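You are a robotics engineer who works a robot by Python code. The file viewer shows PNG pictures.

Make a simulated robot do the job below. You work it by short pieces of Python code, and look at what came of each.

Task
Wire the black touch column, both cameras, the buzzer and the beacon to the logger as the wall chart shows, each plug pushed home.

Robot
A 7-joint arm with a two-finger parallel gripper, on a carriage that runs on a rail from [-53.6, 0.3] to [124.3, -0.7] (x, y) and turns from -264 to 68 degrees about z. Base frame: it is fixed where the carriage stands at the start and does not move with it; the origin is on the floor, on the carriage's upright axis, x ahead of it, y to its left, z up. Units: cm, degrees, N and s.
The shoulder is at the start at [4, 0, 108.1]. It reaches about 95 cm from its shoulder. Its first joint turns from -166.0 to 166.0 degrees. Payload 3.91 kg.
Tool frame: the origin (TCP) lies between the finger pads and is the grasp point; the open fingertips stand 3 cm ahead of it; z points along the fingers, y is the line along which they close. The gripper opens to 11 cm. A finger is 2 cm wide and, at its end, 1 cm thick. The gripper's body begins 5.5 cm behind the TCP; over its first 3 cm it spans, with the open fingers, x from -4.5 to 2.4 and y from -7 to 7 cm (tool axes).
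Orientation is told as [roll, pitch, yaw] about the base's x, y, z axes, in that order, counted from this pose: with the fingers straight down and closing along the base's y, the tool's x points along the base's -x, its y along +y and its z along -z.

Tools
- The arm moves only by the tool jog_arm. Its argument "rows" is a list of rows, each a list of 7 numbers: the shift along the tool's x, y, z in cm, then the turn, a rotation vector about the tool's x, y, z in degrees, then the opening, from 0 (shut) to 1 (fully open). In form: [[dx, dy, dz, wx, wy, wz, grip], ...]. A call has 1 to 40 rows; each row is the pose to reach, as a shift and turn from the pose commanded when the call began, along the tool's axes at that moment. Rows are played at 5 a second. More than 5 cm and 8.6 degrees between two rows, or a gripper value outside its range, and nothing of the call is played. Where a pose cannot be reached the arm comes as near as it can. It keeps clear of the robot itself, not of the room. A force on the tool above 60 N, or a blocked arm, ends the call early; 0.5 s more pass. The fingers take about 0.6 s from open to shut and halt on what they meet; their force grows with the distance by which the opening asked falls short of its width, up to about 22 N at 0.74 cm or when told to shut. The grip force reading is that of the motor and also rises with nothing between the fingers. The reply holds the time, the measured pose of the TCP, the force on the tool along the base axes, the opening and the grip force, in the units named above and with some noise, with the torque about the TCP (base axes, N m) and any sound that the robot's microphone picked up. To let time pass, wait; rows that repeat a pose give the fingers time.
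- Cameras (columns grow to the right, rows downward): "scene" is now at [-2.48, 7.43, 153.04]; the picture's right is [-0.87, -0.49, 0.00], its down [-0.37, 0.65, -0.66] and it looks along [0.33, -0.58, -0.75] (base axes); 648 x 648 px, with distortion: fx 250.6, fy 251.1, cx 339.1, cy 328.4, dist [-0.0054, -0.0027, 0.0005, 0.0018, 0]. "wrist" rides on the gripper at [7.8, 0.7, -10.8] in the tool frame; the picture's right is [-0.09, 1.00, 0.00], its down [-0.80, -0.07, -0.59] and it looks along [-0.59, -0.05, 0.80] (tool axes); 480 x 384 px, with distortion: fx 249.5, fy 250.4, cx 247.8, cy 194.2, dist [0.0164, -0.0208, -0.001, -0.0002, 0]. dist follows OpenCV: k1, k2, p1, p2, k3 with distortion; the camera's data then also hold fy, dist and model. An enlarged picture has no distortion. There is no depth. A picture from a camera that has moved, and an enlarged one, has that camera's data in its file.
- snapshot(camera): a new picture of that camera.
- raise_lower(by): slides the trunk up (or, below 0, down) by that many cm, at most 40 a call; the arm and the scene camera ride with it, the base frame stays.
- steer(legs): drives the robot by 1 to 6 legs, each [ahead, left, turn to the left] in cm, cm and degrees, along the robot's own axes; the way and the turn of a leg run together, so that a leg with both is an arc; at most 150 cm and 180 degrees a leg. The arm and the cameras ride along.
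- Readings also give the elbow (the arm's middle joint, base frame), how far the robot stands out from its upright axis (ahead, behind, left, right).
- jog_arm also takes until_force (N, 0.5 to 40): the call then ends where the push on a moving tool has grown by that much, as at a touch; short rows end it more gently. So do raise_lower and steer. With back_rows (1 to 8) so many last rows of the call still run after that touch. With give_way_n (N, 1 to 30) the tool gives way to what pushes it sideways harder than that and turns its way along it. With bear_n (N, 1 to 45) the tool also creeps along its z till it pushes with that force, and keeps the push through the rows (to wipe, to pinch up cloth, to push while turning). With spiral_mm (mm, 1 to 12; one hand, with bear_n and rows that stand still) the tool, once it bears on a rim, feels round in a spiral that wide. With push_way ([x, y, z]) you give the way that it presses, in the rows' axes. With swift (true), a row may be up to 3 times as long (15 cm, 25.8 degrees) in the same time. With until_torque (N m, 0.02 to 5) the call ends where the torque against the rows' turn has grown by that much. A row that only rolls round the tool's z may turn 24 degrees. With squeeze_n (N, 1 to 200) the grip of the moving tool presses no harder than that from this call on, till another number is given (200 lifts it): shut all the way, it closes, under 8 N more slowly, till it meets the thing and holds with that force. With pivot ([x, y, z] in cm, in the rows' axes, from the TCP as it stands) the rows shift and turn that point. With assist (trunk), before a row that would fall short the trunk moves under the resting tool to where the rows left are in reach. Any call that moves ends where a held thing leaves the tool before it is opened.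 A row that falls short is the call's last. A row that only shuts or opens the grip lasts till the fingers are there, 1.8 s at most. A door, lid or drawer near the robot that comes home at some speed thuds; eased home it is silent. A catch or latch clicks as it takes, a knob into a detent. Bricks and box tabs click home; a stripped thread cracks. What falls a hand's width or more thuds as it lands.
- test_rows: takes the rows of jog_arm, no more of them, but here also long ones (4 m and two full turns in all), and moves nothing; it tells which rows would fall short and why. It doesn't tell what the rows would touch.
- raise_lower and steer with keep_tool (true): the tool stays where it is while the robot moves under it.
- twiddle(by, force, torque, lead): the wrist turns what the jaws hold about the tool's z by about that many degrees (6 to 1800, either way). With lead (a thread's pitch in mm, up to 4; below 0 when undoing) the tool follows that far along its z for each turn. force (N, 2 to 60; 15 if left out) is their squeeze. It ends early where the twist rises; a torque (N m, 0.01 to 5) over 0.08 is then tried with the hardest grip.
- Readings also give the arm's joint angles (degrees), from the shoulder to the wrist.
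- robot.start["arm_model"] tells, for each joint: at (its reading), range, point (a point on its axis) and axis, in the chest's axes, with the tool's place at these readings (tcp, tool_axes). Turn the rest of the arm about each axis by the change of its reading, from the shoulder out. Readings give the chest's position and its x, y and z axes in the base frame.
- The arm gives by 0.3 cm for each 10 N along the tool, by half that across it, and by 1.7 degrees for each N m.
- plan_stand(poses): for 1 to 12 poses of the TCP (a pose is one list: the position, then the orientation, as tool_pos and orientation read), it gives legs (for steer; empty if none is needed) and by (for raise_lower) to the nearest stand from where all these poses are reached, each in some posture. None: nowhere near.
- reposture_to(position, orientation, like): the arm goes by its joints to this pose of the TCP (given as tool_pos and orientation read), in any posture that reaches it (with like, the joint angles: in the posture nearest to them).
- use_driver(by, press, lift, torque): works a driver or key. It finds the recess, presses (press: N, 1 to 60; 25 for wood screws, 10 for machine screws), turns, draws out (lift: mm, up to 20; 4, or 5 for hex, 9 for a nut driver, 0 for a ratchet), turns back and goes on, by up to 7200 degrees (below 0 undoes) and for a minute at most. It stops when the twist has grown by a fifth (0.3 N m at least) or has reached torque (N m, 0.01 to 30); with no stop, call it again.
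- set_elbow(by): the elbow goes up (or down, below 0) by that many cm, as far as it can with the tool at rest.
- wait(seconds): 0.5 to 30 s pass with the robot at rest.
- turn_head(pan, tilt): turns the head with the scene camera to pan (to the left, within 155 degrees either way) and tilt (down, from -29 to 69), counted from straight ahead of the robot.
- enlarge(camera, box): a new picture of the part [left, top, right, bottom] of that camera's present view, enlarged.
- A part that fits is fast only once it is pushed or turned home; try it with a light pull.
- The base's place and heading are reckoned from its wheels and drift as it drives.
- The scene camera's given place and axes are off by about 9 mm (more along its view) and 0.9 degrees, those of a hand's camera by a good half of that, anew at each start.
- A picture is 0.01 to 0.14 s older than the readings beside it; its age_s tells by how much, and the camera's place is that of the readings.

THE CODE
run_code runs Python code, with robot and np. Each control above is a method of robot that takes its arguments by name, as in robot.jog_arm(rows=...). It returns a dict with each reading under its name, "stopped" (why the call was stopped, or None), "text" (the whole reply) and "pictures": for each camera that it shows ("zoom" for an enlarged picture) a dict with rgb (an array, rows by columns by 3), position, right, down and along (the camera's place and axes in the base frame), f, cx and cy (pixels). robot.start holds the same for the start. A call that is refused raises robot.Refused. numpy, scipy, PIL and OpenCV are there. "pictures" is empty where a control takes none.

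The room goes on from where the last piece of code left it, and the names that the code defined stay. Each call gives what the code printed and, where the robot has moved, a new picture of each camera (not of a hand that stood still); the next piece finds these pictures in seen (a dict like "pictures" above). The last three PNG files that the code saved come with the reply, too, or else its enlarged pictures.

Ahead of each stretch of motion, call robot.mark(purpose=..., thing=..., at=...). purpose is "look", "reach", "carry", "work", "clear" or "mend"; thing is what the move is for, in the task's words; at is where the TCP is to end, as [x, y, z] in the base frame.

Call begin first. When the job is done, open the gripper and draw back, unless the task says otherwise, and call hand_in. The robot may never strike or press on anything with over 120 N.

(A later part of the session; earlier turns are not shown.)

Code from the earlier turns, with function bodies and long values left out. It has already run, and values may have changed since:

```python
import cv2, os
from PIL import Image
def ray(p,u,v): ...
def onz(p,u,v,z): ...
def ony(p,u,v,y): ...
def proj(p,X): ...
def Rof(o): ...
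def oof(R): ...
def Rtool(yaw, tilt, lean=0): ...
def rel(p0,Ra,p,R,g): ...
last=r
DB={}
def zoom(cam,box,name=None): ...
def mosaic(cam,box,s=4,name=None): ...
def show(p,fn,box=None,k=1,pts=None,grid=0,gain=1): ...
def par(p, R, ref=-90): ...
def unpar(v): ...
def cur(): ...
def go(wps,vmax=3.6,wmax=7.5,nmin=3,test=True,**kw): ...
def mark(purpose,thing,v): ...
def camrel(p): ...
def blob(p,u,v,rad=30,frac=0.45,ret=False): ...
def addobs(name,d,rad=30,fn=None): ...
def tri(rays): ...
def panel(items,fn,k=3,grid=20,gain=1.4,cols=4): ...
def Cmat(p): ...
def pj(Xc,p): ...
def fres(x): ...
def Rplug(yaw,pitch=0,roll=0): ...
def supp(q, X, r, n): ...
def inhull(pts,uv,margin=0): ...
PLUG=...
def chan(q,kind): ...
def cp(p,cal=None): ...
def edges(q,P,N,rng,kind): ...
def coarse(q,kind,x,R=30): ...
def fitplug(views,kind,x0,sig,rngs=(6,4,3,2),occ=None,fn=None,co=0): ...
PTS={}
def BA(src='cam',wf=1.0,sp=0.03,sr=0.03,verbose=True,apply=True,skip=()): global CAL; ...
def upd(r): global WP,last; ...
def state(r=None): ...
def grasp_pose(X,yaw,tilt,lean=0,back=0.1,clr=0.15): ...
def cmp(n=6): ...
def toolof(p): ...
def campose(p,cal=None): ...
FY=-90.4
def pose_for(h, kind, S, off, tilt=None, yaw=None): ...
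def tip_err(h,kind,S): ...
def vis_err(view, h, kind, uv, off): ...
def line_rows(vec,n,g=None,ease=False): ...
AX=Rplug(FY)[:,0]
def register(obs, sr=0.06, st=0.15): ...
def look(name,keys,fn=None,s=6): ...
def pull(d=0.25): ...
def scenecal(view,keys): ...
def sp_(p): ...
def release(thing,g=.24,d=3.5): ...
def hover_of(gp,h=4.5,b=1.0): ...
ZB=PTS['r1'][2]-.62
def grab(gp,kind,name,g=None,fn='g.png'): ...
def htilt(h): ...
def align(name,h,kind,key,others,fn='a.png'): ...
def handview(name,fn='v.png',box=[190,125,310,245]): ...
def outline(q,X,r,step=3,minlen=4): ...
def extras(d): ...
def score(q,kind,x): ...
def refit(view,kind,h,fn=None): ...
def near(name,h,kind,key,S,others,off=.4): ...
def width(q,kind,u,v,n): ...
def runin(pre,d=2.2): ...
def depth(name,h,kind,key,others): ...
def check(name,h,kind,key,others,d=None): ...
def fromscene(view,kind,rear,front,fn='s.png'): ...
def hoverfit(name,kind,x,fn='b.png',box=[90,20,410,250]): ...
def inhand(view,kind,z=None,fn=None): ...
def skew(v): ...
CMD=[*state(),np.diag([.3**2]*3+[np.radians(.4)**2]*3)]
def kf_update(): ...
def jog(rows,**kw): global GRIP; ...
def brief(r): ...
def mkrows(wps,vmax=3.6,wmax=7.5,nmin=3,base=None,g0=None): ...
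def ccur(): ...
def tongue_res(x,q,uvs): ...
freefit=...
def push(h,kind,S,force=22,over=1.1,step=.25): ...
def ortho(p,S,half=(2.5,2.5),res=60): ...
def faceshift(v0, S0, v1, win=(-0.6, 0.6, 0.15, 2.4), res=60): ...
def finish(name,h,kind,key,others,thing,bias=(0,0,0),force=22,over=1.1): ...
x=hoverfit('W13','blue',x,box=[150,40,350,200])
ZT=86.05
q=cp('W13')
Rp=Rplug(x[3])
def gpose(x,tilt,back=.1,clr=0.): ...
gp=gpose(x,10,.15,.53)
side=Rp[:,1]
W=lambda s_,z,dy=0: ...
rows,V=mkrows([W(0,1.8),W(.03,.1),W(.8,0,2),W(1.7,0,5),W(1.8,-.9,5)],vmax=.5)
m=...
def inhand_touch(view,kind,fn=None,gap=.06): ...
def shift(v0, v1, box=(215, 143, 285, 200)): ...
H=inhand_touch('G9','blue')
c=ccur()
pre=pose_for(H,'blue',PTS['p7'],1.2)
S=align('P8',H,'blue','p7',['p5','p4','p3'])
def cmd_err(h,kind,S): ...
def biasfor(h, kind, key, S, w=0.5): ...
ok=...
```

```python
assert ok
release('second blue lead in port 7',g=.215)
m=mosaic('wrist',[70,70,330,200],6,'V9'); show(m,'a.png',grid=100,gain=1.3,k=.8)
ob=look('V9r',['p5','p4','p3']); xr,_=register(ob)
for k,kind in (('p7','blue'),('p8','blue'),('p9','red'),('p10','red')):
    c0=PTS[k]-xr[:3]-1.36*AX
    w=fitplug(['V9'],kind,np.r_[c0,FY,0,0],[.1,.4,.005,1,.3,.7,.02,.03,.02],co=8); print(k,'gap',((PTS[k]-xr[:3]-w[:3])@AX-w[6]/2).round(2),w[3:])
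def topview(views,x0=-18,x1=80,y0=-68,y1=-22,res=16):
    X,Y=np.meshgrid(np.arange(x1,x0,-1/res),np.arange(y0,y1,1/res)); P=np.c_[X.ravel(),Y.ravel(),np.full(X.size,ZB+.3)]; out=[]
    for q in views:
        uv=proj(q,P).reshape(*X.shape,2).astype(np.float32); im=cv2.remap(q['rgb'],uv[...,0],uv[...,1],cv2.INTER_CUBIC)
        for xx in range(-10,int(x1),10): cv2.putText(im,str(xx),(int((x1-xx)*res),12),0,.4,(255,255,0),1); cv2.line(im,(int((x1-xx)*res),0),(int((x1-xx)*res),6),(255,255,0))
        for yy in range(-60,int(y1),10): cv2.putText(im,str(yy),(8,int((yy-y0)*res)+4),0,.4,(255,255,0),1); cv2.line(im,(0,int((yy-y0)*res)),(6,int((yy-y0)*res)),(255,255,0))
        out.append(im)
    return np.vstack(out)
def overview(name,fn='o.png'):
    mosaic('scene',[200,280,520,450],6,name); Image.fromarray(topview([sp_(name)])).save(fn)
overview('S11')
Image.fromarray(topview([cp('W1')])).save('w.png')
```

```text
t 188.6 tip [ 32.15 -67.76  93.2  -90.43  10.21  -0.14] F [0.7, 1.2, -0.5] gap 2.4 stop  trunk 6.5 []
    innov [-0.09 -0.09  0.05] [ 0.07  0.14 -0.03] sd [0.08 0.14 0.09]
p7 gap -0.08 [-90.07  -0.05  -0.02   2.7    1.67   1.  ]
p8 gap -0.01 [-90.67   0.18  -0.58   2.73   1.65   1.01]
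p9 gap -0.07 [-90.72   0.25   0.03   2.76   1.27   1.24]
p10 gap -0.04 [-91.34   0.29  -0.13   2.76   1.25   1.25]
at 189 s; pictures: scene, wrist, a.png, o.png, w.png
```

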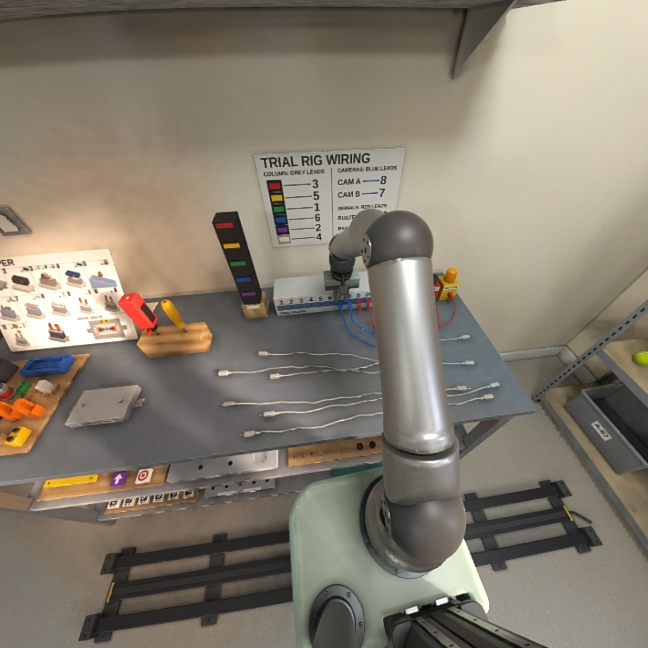

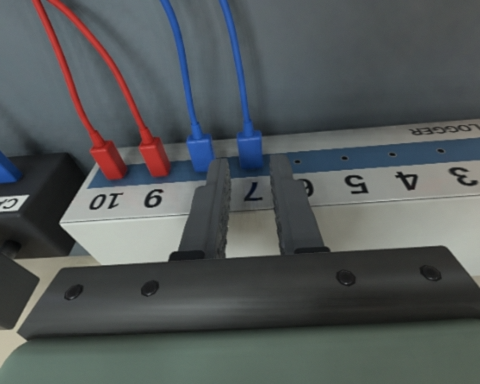

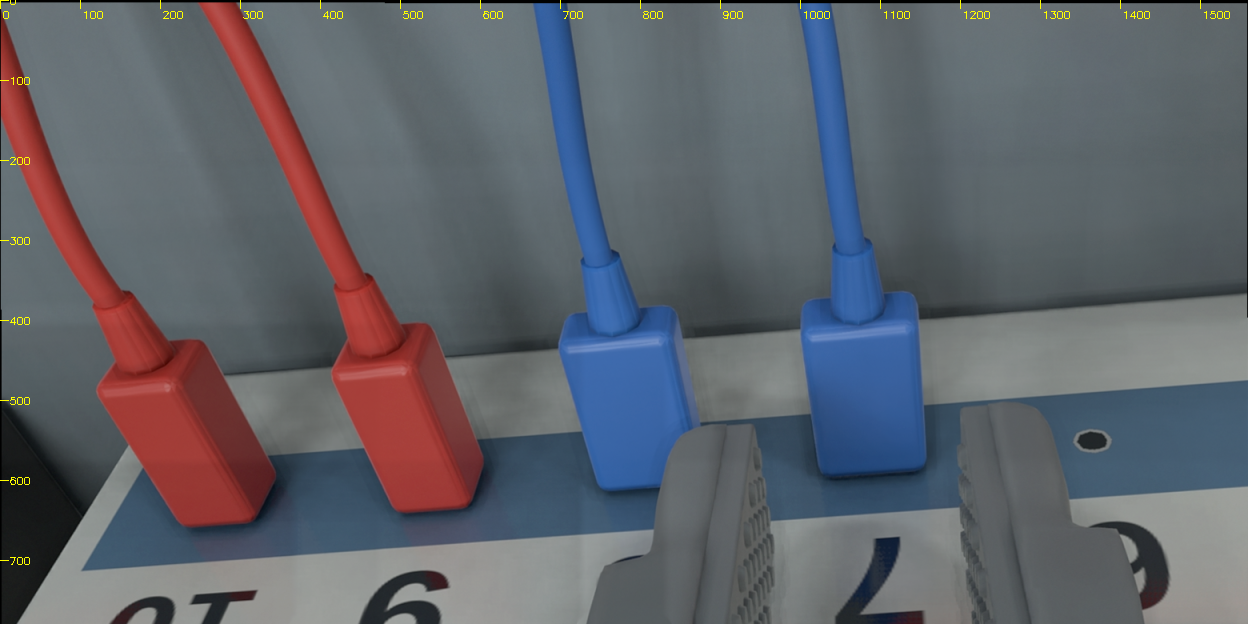

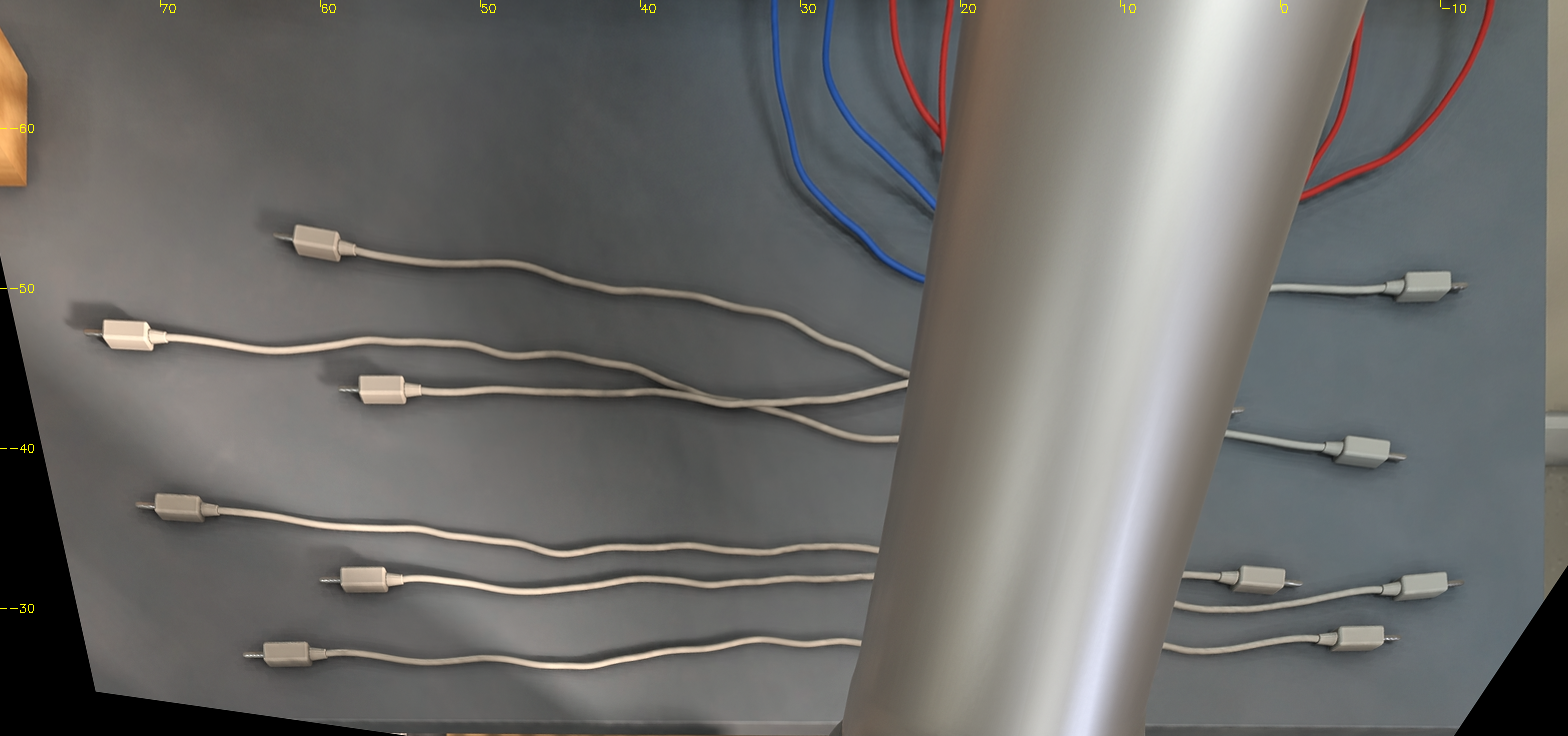

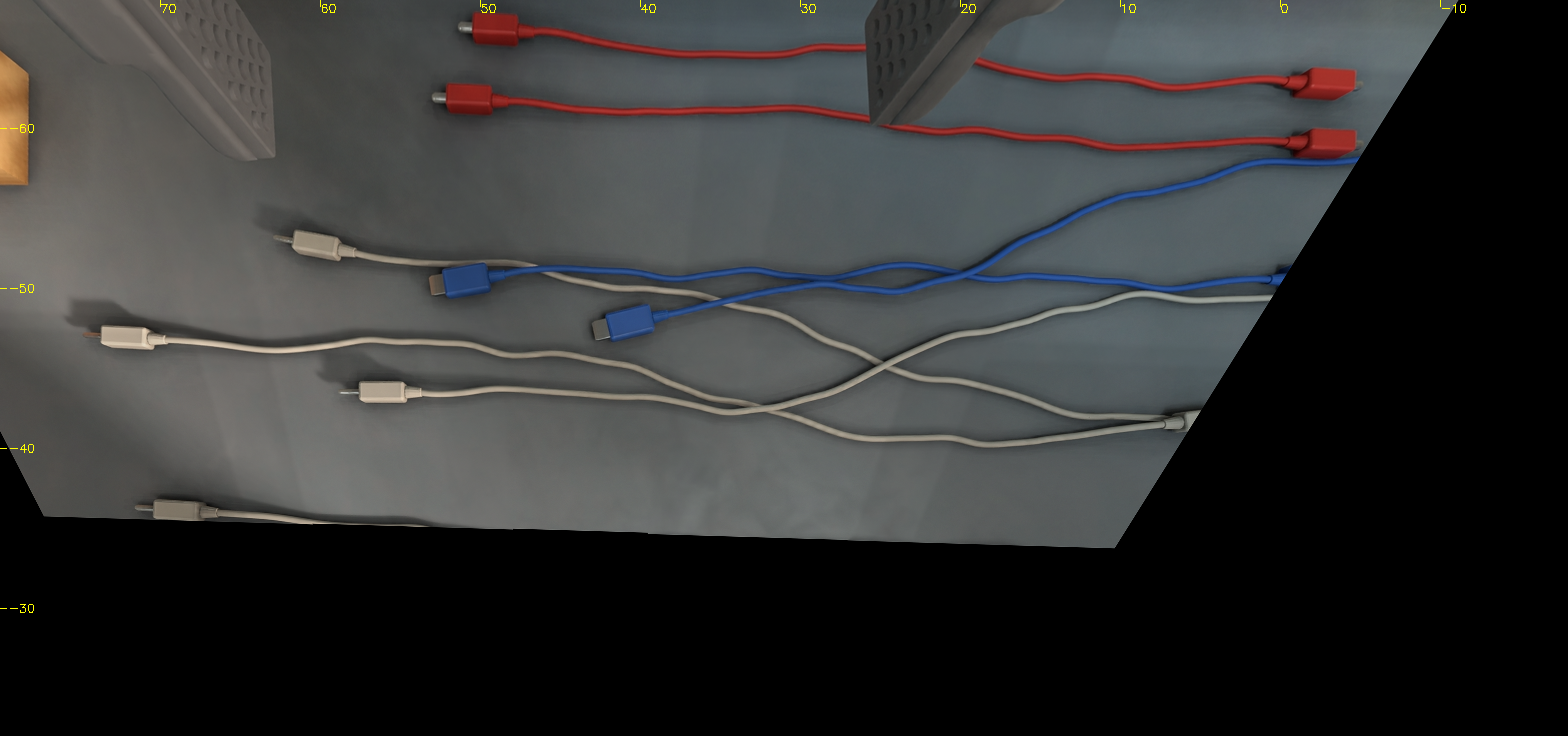

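```python
PLUG['grey'].update(L=2.72,W=1.21,H=1.21,r=.15,lp=1.4,rp=.175); ZB=86.0
def fromtop(view,kind,c,yaw,fn=None):
    x=fitplug([sp_(view)],kind,np.r_[c,ZB+PLUG[kind]['H']/2,yaw,0,0],[.5,.5,.02,8,.3,.3,.01,.01,.01],rngs=(3,2,1.5),co=8,fn=fn); x[3]=(x[3]+270)%360-270; print('scene',x[:4]); return x
x=fromtop('S11','grey',(-9,-50.1),-178,'s.png')
gp=gpose(x,12); hv=hover_of(gp,4.5,1.0)
mark('reach','right plug of the first grey lead',gp)
r=go([[28,-62,97,-105,11,0,.22],[17,-54,98,-150,12,0,.22]])
m=mosaic('wrist',[0,0,480,250],3,'W14'); show(m,'a.png',grid=100,gain=1.3)
```

```text
scene [  -8.64  -49.85   86.6  -178.  ]
t 191.3 tip [  17.07  -54.02   98.01 -150.14   11.74    0.11] F [-0.3, 0.3, -1.4] gap 2.4 stop  trunk 6.5 []
    innov [ 0.06 -0.02  0.02] [ 0.04 -0.28 -0.14] sd [0.07 0.1  0.08]
at 191 s; pictures: scene, wrist, s.png, a.png
```

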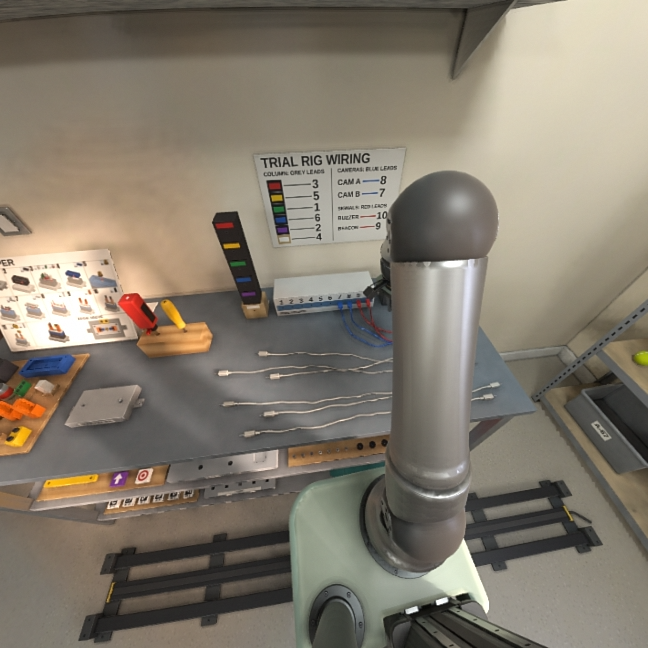

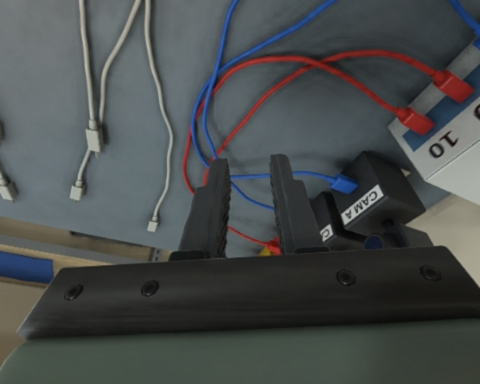

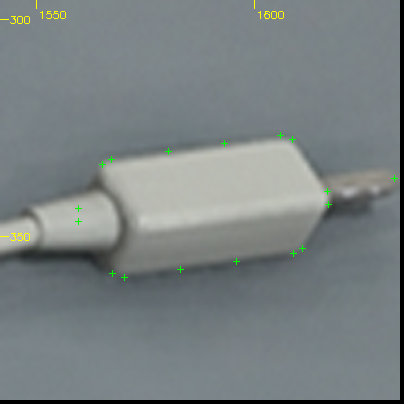

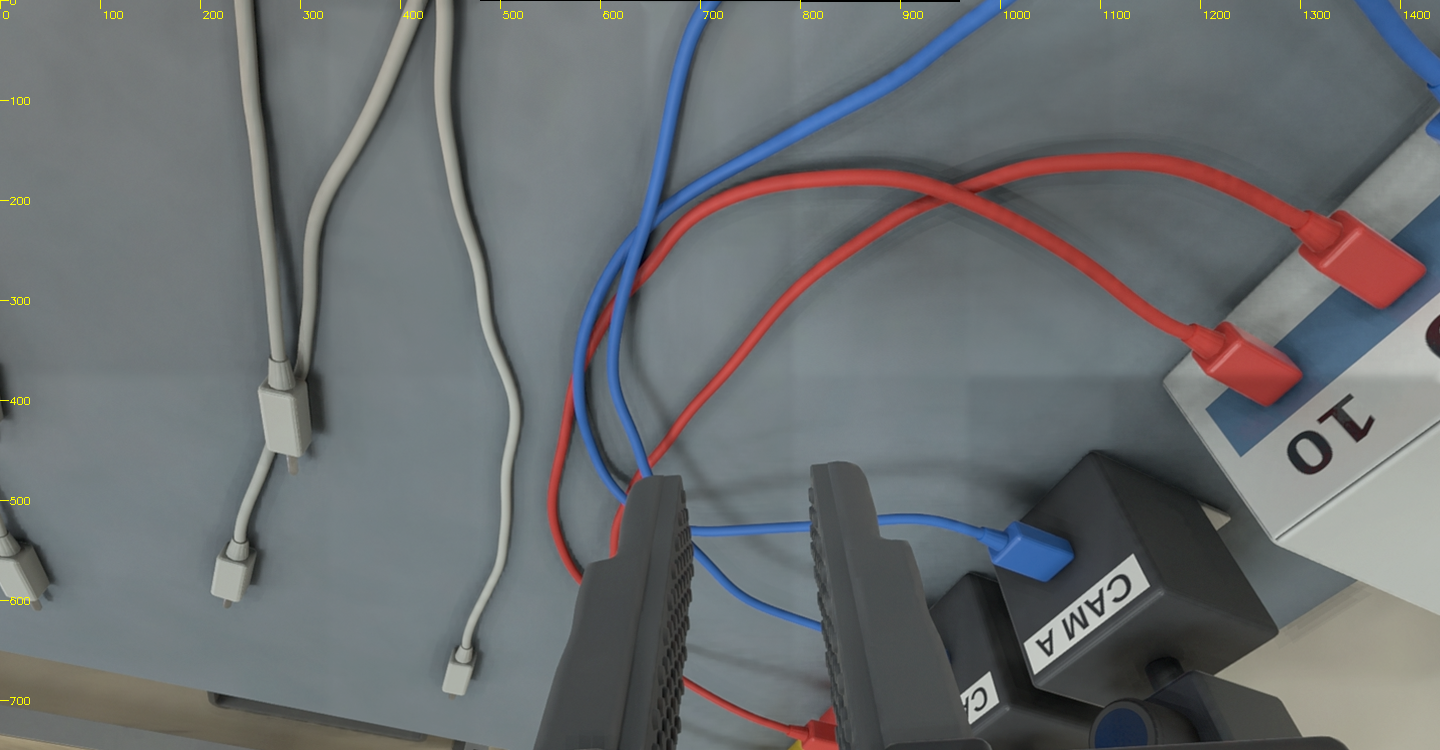

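```python
def take(x,kind,tilt,name,back=.1,g=.22):
    gp=gpose(x,tilt,back); W=lambda z:np.r_[gp[:2],gp[2]+z,gp[3:6],g]
    rows,V=mkrows([W(1.6),W(-.35)],vmax=.7); r=jog(rows,until_force=2.5)
    dz=cur()[2]-gp[2]; print('height over touch',round(dz,2))
    if abs(dz)>.22: handview(name+'a'); return None
    r=jog([[0,0,0,0,0,0,0]]); handview(name,'gv.png')
    return inhand_touch(name,kind,'g.png')
hv=hover_of(gp,3.6,.8)
r=go([[0,-50.5,94.5,-173,12,0,.22],np.r_[hv,.22]])
x=hoverfit('W15','grey',x,box=[170,70,330,198])
```

```text
t 193.7 tip [  -7.77  -49.83   89.84 -178.01   12.02   -0.09] F [-0.4, -0.2, 0.3] gap 2.4 stop  trunk 6.5 []
    innov [-0.03 -0.01 -0.01] [ 0.09  0.02 -0.02] sd [0.06 0.09 0.08]
hover [  -8.62  -49.93   86.58 -178.96   -0.05    0.      2.72    1.2     1.21]
at 194 s; pictures: scene, wrist, a.png, b.png
```

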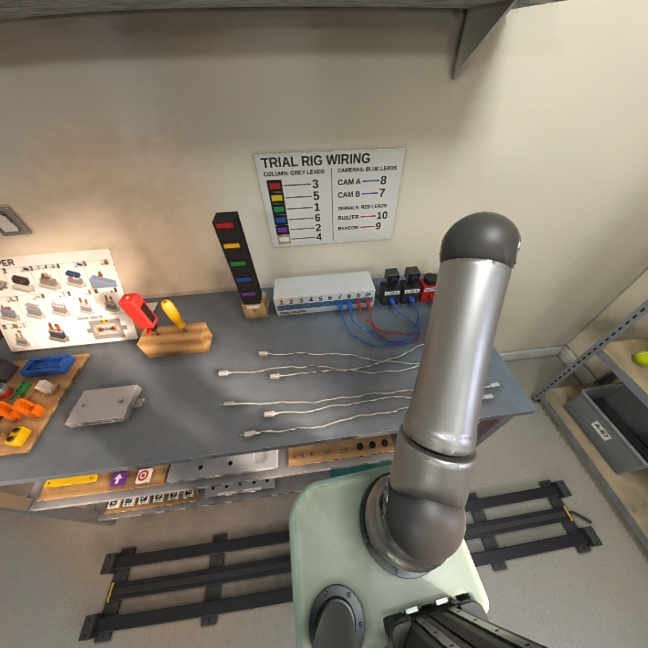

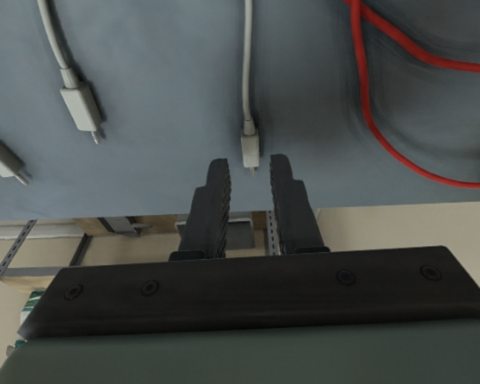

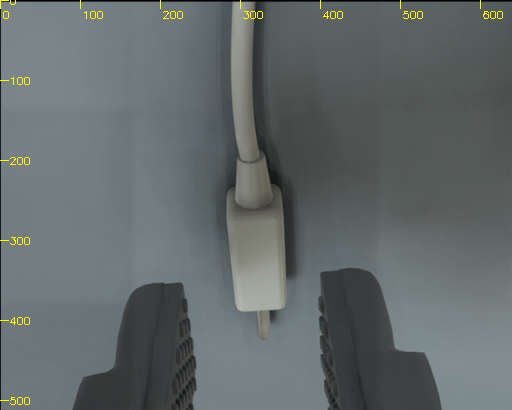

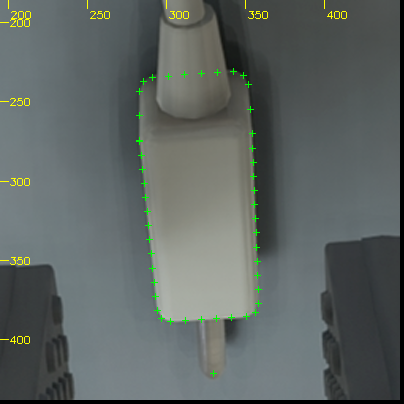

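```python
H=take(x,'grey',12,'G10'); assert H is not None and abs(last['finger_gap']-1.2)<.08
c=ccur(); pre=pose_for(H,'grey',PTS['p6'],1.2); print(pre)
mark('carry','first grey lead to logger port 6',pose_for(H,'grey',PTS['p6'],-1.4))
r=go([c+[.3,0,2,0,0,0],[0,-51,95,-155,12,0],[20,-54,97,-110,12,0],[34.3,-57.5,93,-92,12,0],[pre[0],-61,90,-90.4,12,0],runin(pre,1.8),pre],vmax=2.4,wmax=6.5)
S=align('P9',H,'grey','p6',['p4','p3','p2']); handview('P9'); Image.fromarray(shift('G10','P9')).save('c.png'); print('cmd',ccur(),'want',pre)
```

```text
t 196.3 tip [  -8.5   -50.1    86.2  -178.92   11.93   -0.1 ] F [-0.2, 0.2, -1.1] gap 2.4 stop stopped in row 9: the force on the tool changed  trunk 6.5 []
    innov [ 0.01 -0.18  0.  ] [ 0.1  -0.06  0.04] sd [0.07 0.09 0.14]
height over touch -0.04
t 196.8 tip [  -8.5   -50.1    86.19 -178.93   11.94   -0.15] F [0.49, 0.35, 0.13] gap 1.11 stop  trunk 6.5 []
plug [  -8.65  -50.1    86.54 -179.28   -0.04   -0.09    2.72    1.17    1.2 ] in hand [-0.22 -0.01  2.7 ] axis [-0.98 -0.01  0.21] tilt 11.98
Traceback (most recent call last):
  File "code85", line 1, in <module>
    H=take(x,'grey',12,'G10'); assert H is not None and abs(last['finger_gap']-1.2)<.08
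                                      ^^^^^^^^^^^^^^^^^^^^^^^^^^^^^^^^^^^^^^^^^^^^^^^^^
AssertionError
at 197 s; pictures: scene, wrist, gv.png, g.png
```

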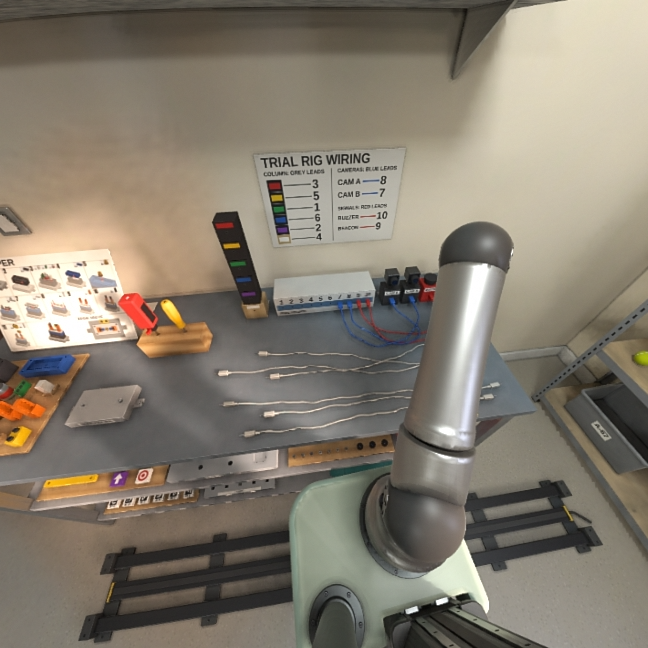

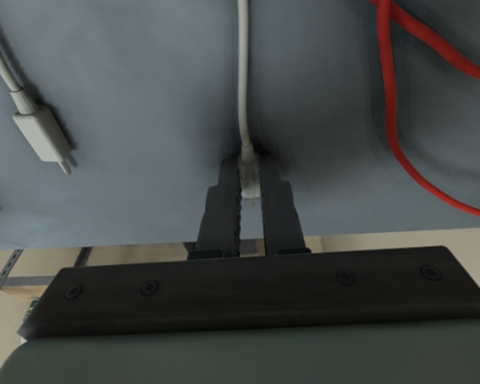

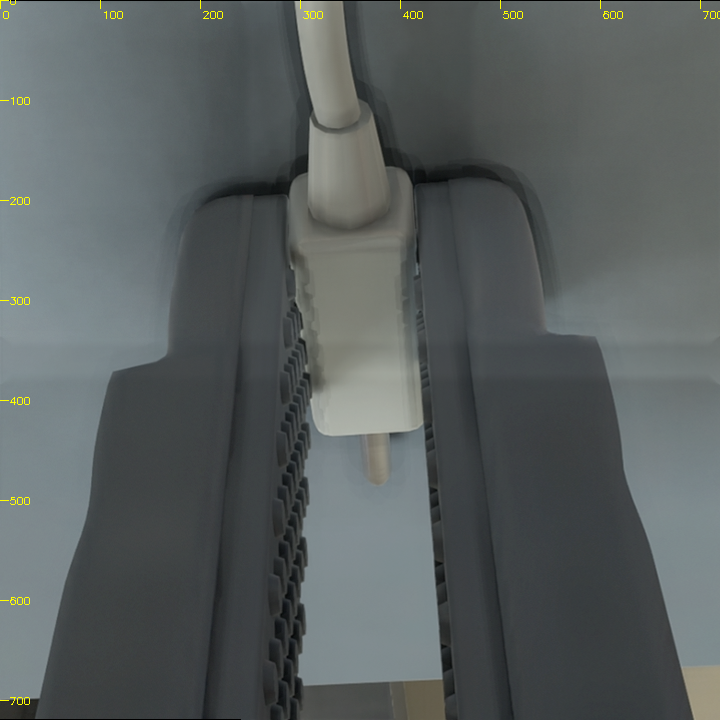

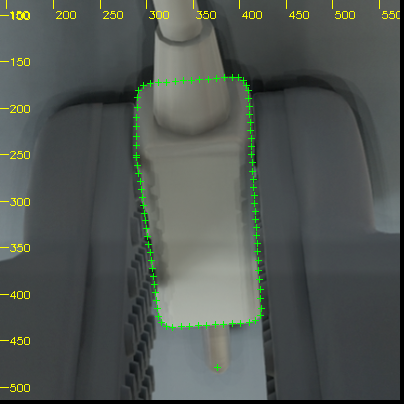

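```python
PLUG['grey'].update(L=2.71,W=1.16,H=1.17)
def inhand_touch(view,kind,fn=None,gap=.06):
    p=DB[view]; t,Rt=toolof(p); v=par(t,Rt); d=PLUG[kind]; hh={'blue':.5,'red':.6,'grey':.57}[kind]
    x0=np.r_[v[:2],v[2]+hh-.96*np.sin(np.radians(v[4]))-gap,v[3],0,v[5]]; x=fitplug([view],kind,x0,[.4,.4,.008,.2,.3,.2,.02,.04,.02],co=40,fn=fn)
    h=(Rt.T@(x[:3]-t),Rt.T@Rplug(*x[3:6])); print('plug',x,'in hand',h[0],'axis',h[1][:,0],'tilt',round(htilt(h),2)); return h
H=inhand_touch('G10','grey')
c=ccur(); pre=pose_for(H,'grey',PTS['p6'],1.2); print(pre)
mark('carry','first grey lead to logger port 6',pose_for(H,'grey',PTS['p6'],-1.4))
r=go([c+[.3,0,2,0,0,0],[0,-51,95,-155,12,0],[20,-54,97,-110,12,0],[34.3,-57.5,93,-92,12,0],[pre[0],-61,90,-90.4,12,0],runin(pre,1.8),pre],vmax=2.4,wmax=6.5)
S=align('P9',H,'grey','p6',['p4','p3','p2']); handview('P9'); Image.fromarray(shift('G10','P9')).save('c.png'); print('cmd',ccur(),'want',pre)
```

```text
plug [  -8.68  -50.1    86.51 -179.28    0.09   -0.09    2.74    1.17    1.19] in hand [-0.24 -0.01  2.73] axis [-0.98 -0.01  0.21] tilt 11.84
[ 35.8  -65.85  89.58 -90.4   11.84   0.  ]
t 202.8 tip [ 35.89 -66.13  89.45 -90.5   12.04   0.34] F [-0.9, -0.2, 0.5] gap 1.11 stop  trunk 6.5 []
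    innov [ 0.08 -0.27 -0.14] [-0.2  -0.34 -0.1 ] sd [0.07 0.09 0.11]
reg [-0.02  0.08 -0.06  0.    0.04  0.03] res [-0.18  1.07  0.28 -0.04  0.22 -0.47 -0.34 -0.61]
socket [ 35.77 -70.06  89.93] map [ 35.76 -70.06  89.95] err [-1.    0.06 -0.16]
cmd [ 35.8  -65.97  89.54 -90.49  11.88   0.05] want [ 35.8  -65.85  89.58 -90.4   11.84   0.  ]
at 203 s; pictures: scene, wrist, a.png, v.png, c.png
```

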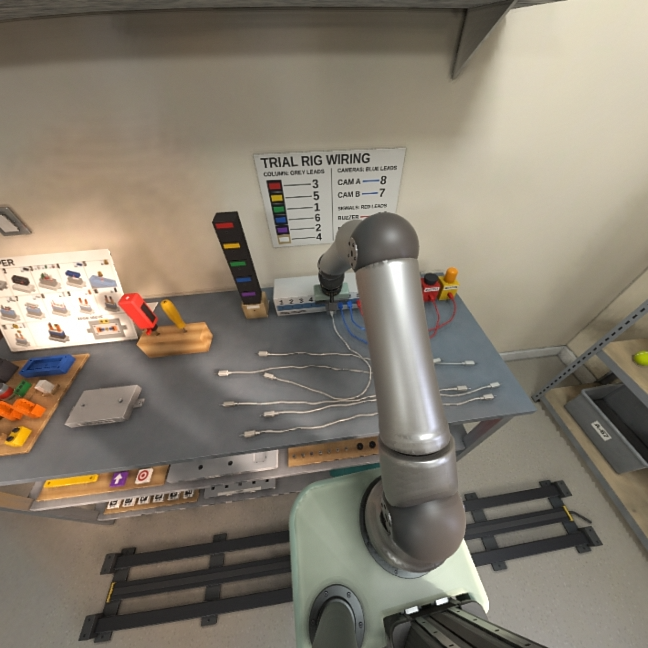

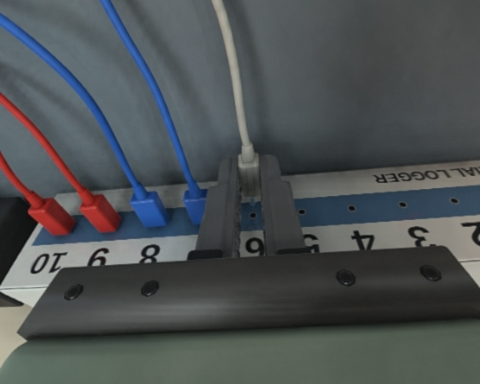

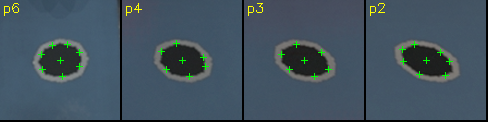

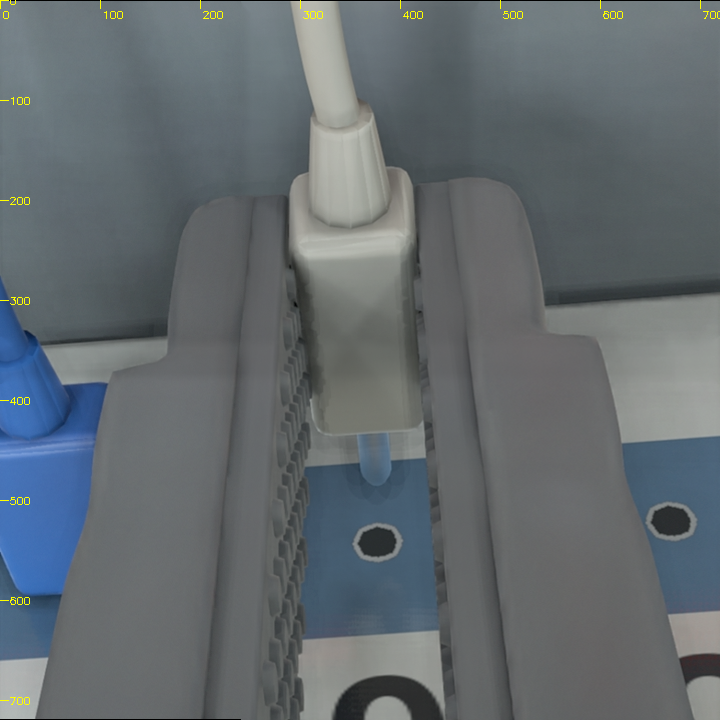

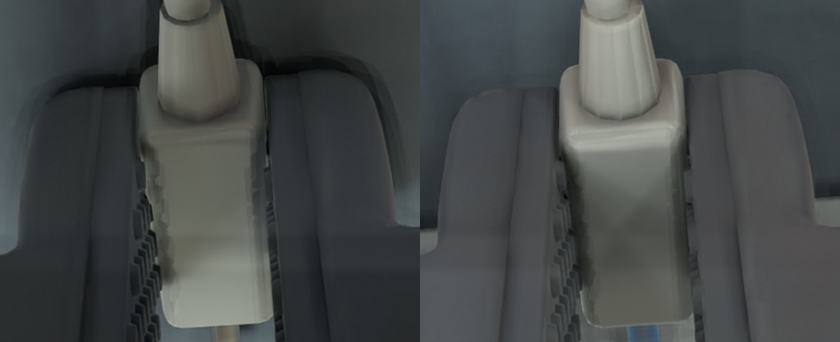

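```python
def near(name,h,kind,key,S,others,off=.4,w=.6):
    b=biasfor(h,kind,key,S,w)
    r=go([pose_for(h,kind,PTS[key]+b,off)],vmax=.4,wmax=2,nmin=3,test=False)
    ob=look(name,others,'a.png'); x,e=register(ob); S2=PTS[key]-x[:3]; print('reg',x,'res',np.abs(e).max().round(1),'err',tip_err(h,kind,S2)); return S2
mark('work','first grey lead into logger port 6',pose_for(H,'grey',PTS['p6'],-1.4))
S2=near('Q9',H,'grey','p6',S,['p5','p4','p3']); handview('Q9v','b.png'); e=tip_err(H,'grey',S2)
if np.hypot(e[1],e[2])<.17:
    r=push(H,'grey',PTS['p6']+biasfor(H,'grey','p6',S2,.7),force=8,over=.1); e=depth('R9',H,'grey','p6',['p4','p3','p2'])
    if e[0]>.4:
        r=jog(line_rows(AX*(1.4-e[0]+1.0),7),until_force=20); e=depth('R9b',H,'grey','p6',['p4','p3','p2'])
        if 'snap' in r['text']: e,F=check('T9',H,'grey','p6',['p4','p3','p2'])
handview('R9v');
```

```text
seen [-1.    0.06 -0.16] cmd [-1.08 -0.   -0.04]
t 204.1 tip [ 35.65 -66.59  89.74 -90.53  11.93  -0.23] F [-0.4, -0.1, 0.7] gap 1.11 stop  trunk 6.5 []
    innov [-0.08  0.06  0.09] [-0.09  0.23 -0.13] sd [0.06 0.07 0.08]
reg [ 0.08  0.03 -0.14  0.    0.01  0.01] res 0.4 err [-0.48 -0.07  0.03]
seen [-0.48 -0.07  0.03] cmd [-0.4  -0.06  0.1 ]
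push from 0.4 corr [ 0.06 -0.   -0.05  0.02 -0.03  0.03]
t 206.4 tip [ 35.85 -68.1   89.6  -90.55  11.67  -0.36] F [-0.8, -1.8, -0.7] gap 1.11 stop stopped in row 8: the force on the tool changed  trunk 6.5 []
    innov [ 0.08 -0.   -0.02] [ 0.17  0.36 -0.15] sd [0.07 0.14 0.08]
depth [ 0.98  0.01 -0.07] res 0.2 marks 2
t 208.4 tip [ 35.75 -68.37  89.51 -90.46  11.27  -0.08] F [0.1, 3.6, 1.8] gap 1.11 stop stopped in row 7: the force on the tool changed  trunk 6.5 ['heard: snap']
depth [ 1.42 -0.03 -0.07] res 0.2 marks 2
t 209.2 tip [ 35.75 -68.37  89.48 -90.44  12.18  -0.24] F [-0.06, -5.34, 0.17] gap 1.11 stop  trunk 6.5 []
depth [ 1.42 -0.03 -0.05] res 0.1 marks 2
at 209 s; pictures: scene, wrist, a.png, b.png, v.png
```

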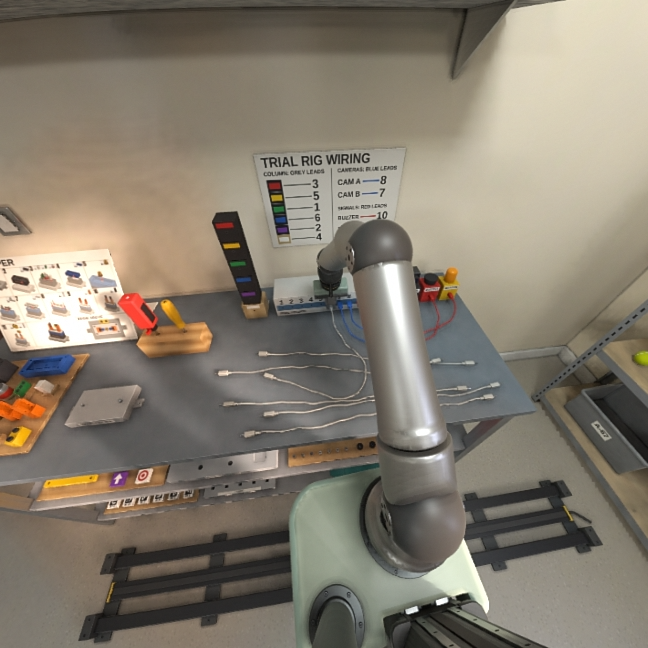

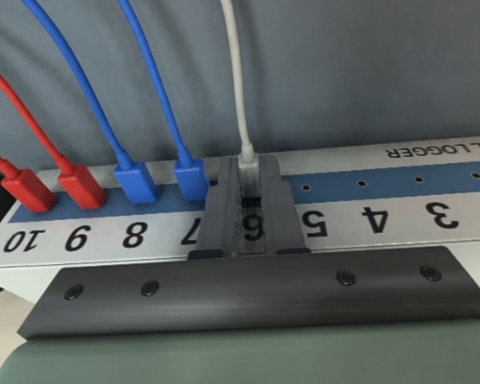

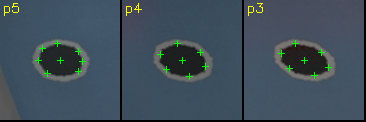

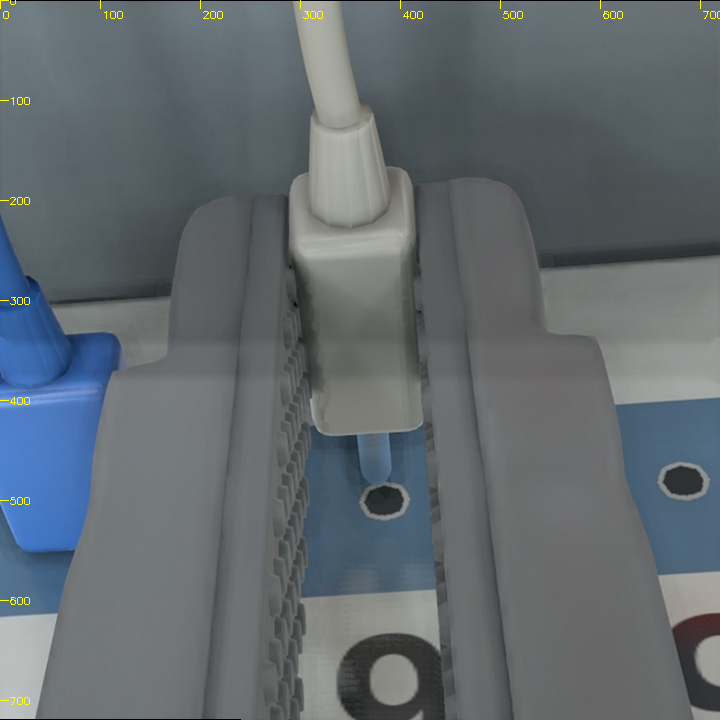

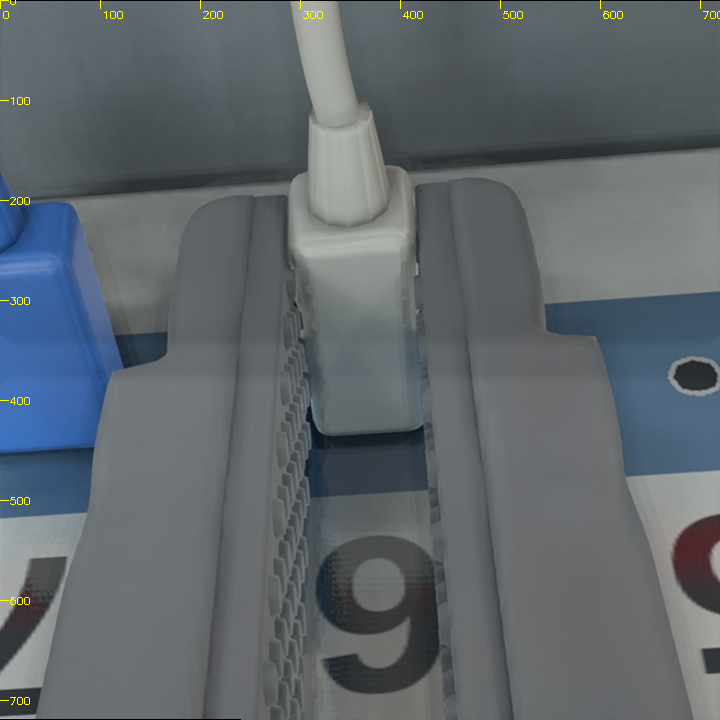

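```python
release('first grey lead in port 6',g=.18)
overview('S12')
q=cp('W12'); X=onz(q,357,222,ZB+.85); print(X)
x=fitplug(['W12'],'grey',np.r_[X,-168,0,0],[.5,.5,.3,8,6,15,.003,.003,.003],co=20,rngs=(14,8,5,3,2)); print(x)
x=fitplug(['W12','W14'],'grey',x,[.5,.5,.3,8,6,15,.003,.003,.003],rngs=(8,5,3,2),fn='c.png'); print(x)
xg=x.copy(); gp=gpose(x,12); hv=hover_of(gp,4.2,1.0)
mark('reach','right plug of the second grey lead',gp)
r=go([[31,-60,97,-108,12,0,.22],[14,-45,95.5,-158,12,0,.22],np.r_[hv,.22]])
m=mosaic('wrist',[170,60,330,200],6,'W16'); show(m,'a.png',grid=100,gain=1.3)
```

```text
t 211.3 tip [ 35.97 -67.7   93.17 -90.41  11.69  -0.06] F [-1.2, 0.5, -0.2] gap 1.96 stop  trunk 6.5 []
    innov [ 0.15 -0.38  0.14] [ 0.08 -0.09  0.04] sd [0.08 0.14 0.08]
[  5.48 -41.69  86.85]
[   5.55  -41.98   87.25 -173.98    0.34   -0.6     2.71    1.16    1.17]
[   5.39  -41.8    86.96 -173.94    0.43    5.88    2.71    1.16    1.17]
t 214.7 tip [   6.46  -41.37   90.18 -173.9    11.76   -0.01] F [-0.1, -0.8, -0.1] gap 2.39 stop  trunk 6.5 []
    innov [-0.04  0.31 -0.26] [ 0.04 -0.24  0.04] sd [0.08 0.1  0.09]
at 215 s; pictures: scene, wrist, o.png, c.png, a.png
```

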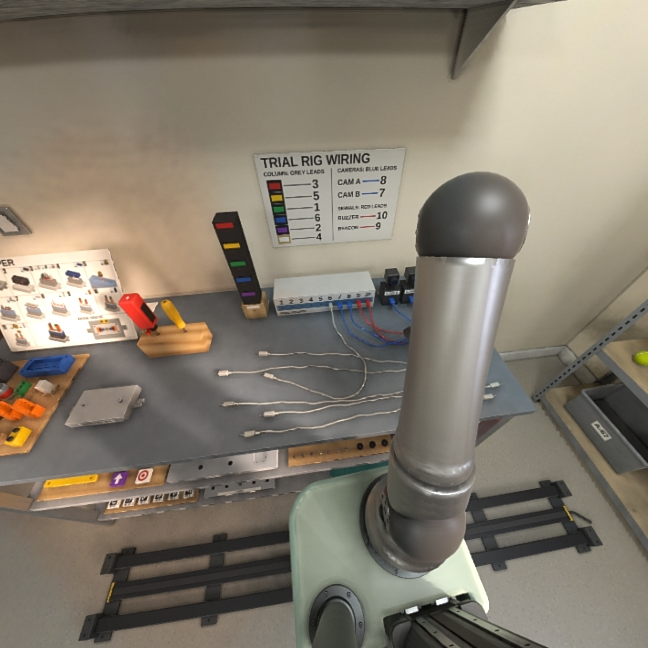

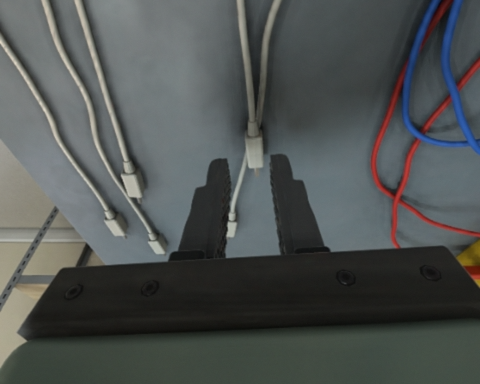

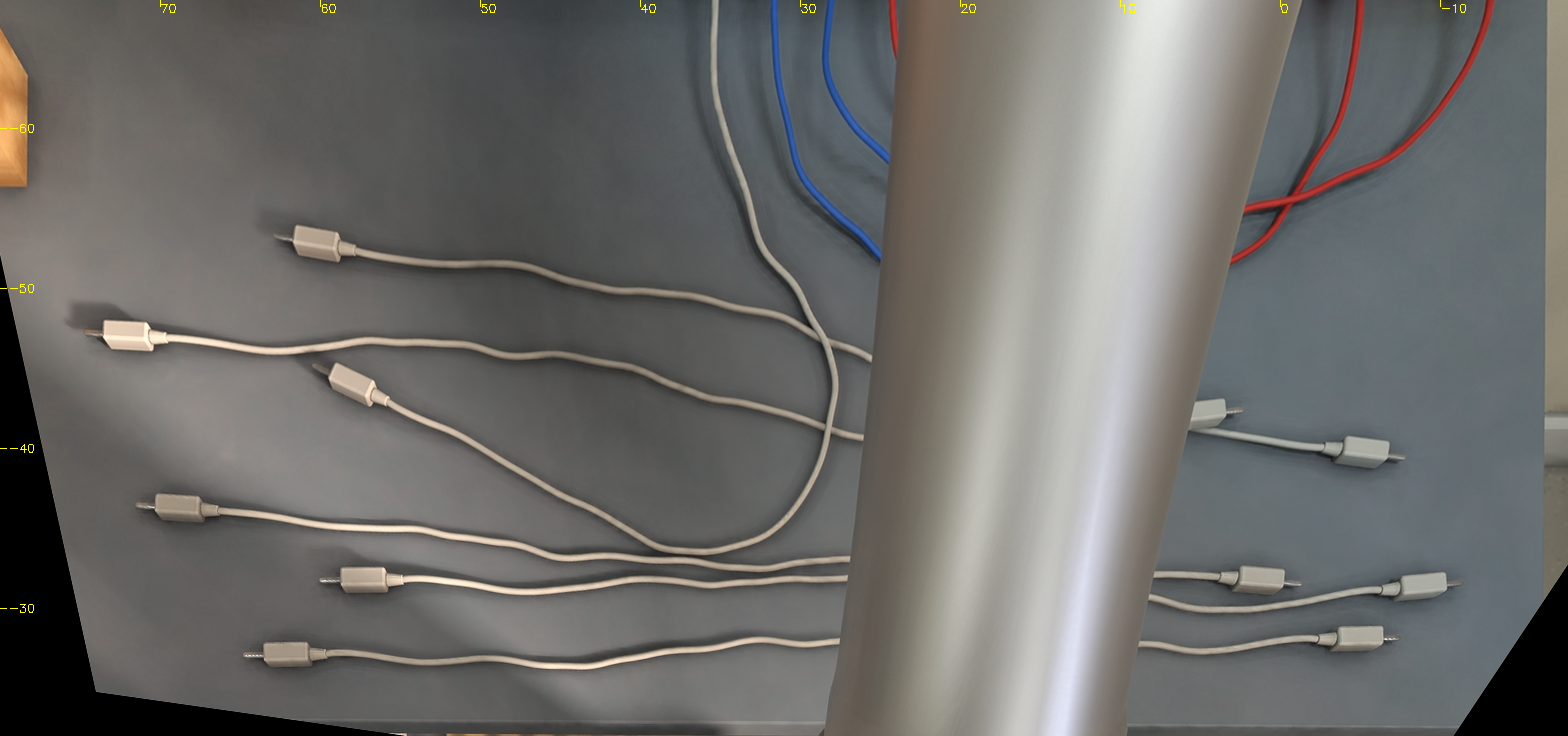

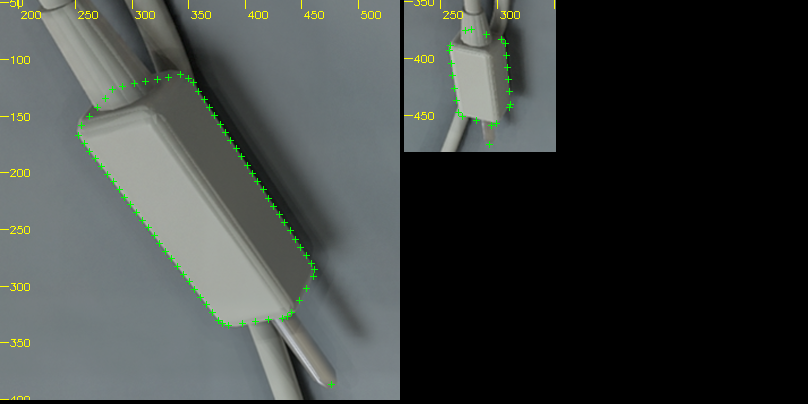

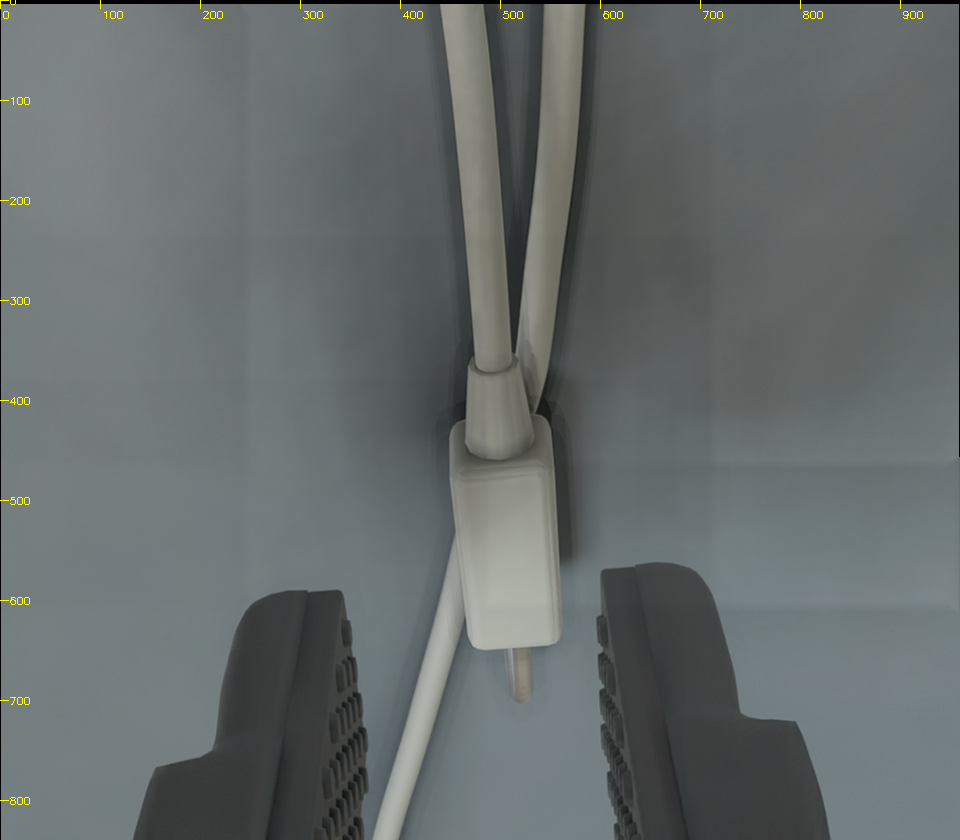

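```python
x=fitplug(['W16'],'grey',np.r_[xg[:2],86.96,xg[3],0,2],[.5,.5,.04,4,2,6,.003,.003,.003],co=40,rngs=(8,5,3,2),fn='b.png'); print(x)
gp=gpose(x,12,.1,.45); gp[5]=np.clip(x[5],-6,6); W=lambda z:np.r_[gp[:2],gp[2]+z,gp[3:6],.22]
rows,V=mkrows([W(1.6),W(0)],vmax=.7); r=jog(rows,until_force=2.5)
r=jog([[0,0,0,0,0,0,0]]); handview('G11','gv.png')
assert abs(last['finger_gap']-1.12)<.08
t,Rt=state(); v=cur()
w=fitplug(['G11'],'grey',np.r_[v[:2],86.98,v[3],0,v[5]],[.4,.4,.08,.2,2,.2,.004,.006,.004],co=40,fn='g.png'); H=(Rt.T@(w[:3]-t),Rt.T@Rplug(*w[3:6])); print(w,H[0],htilt(H))
w=fitplug(['G10'],'grey',np.r_[-8.68,-50.1,86.55,-178.93,0,0],[.4,.4,.08,.2,2,.2,.004,.006,.004],co=40); print('ref',w)
```

```text
[   5.59  -41.85   86.98 -173.13    0.43    3.07    2.71    1.16    1.17]
t 216.9 tip [   5.68  -41.92   86.66 -173.05   12.16    3.01] F [-0.6, -0.5, 0.4] gap 2.39 stop  trunk 6.5 []
    innov [ 0.   -0.09 -0.04] [0.04 0.17 0.08] sd [0.07 0.08 0.07]
t 217.4 tip [   5.68  -41.92   86.65 -173.04   12.16    3.01] F [0.37, 0.23, -0.17] gap 1.1 stop  trunk 6.5 []
[   5.54  -41.91   86.99 -173.2     1.33    2.87    2.71    1.15    1.17] [-0.21 -0.01  2.7 ] 10.82398666871426
ref [  -8.58  -50.1    86.61 -179.26    0.58    0.05    2.71    1.16    1.17]
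at 217 s; pictures: scene, wrist, b.png, gv.png, g.png
```

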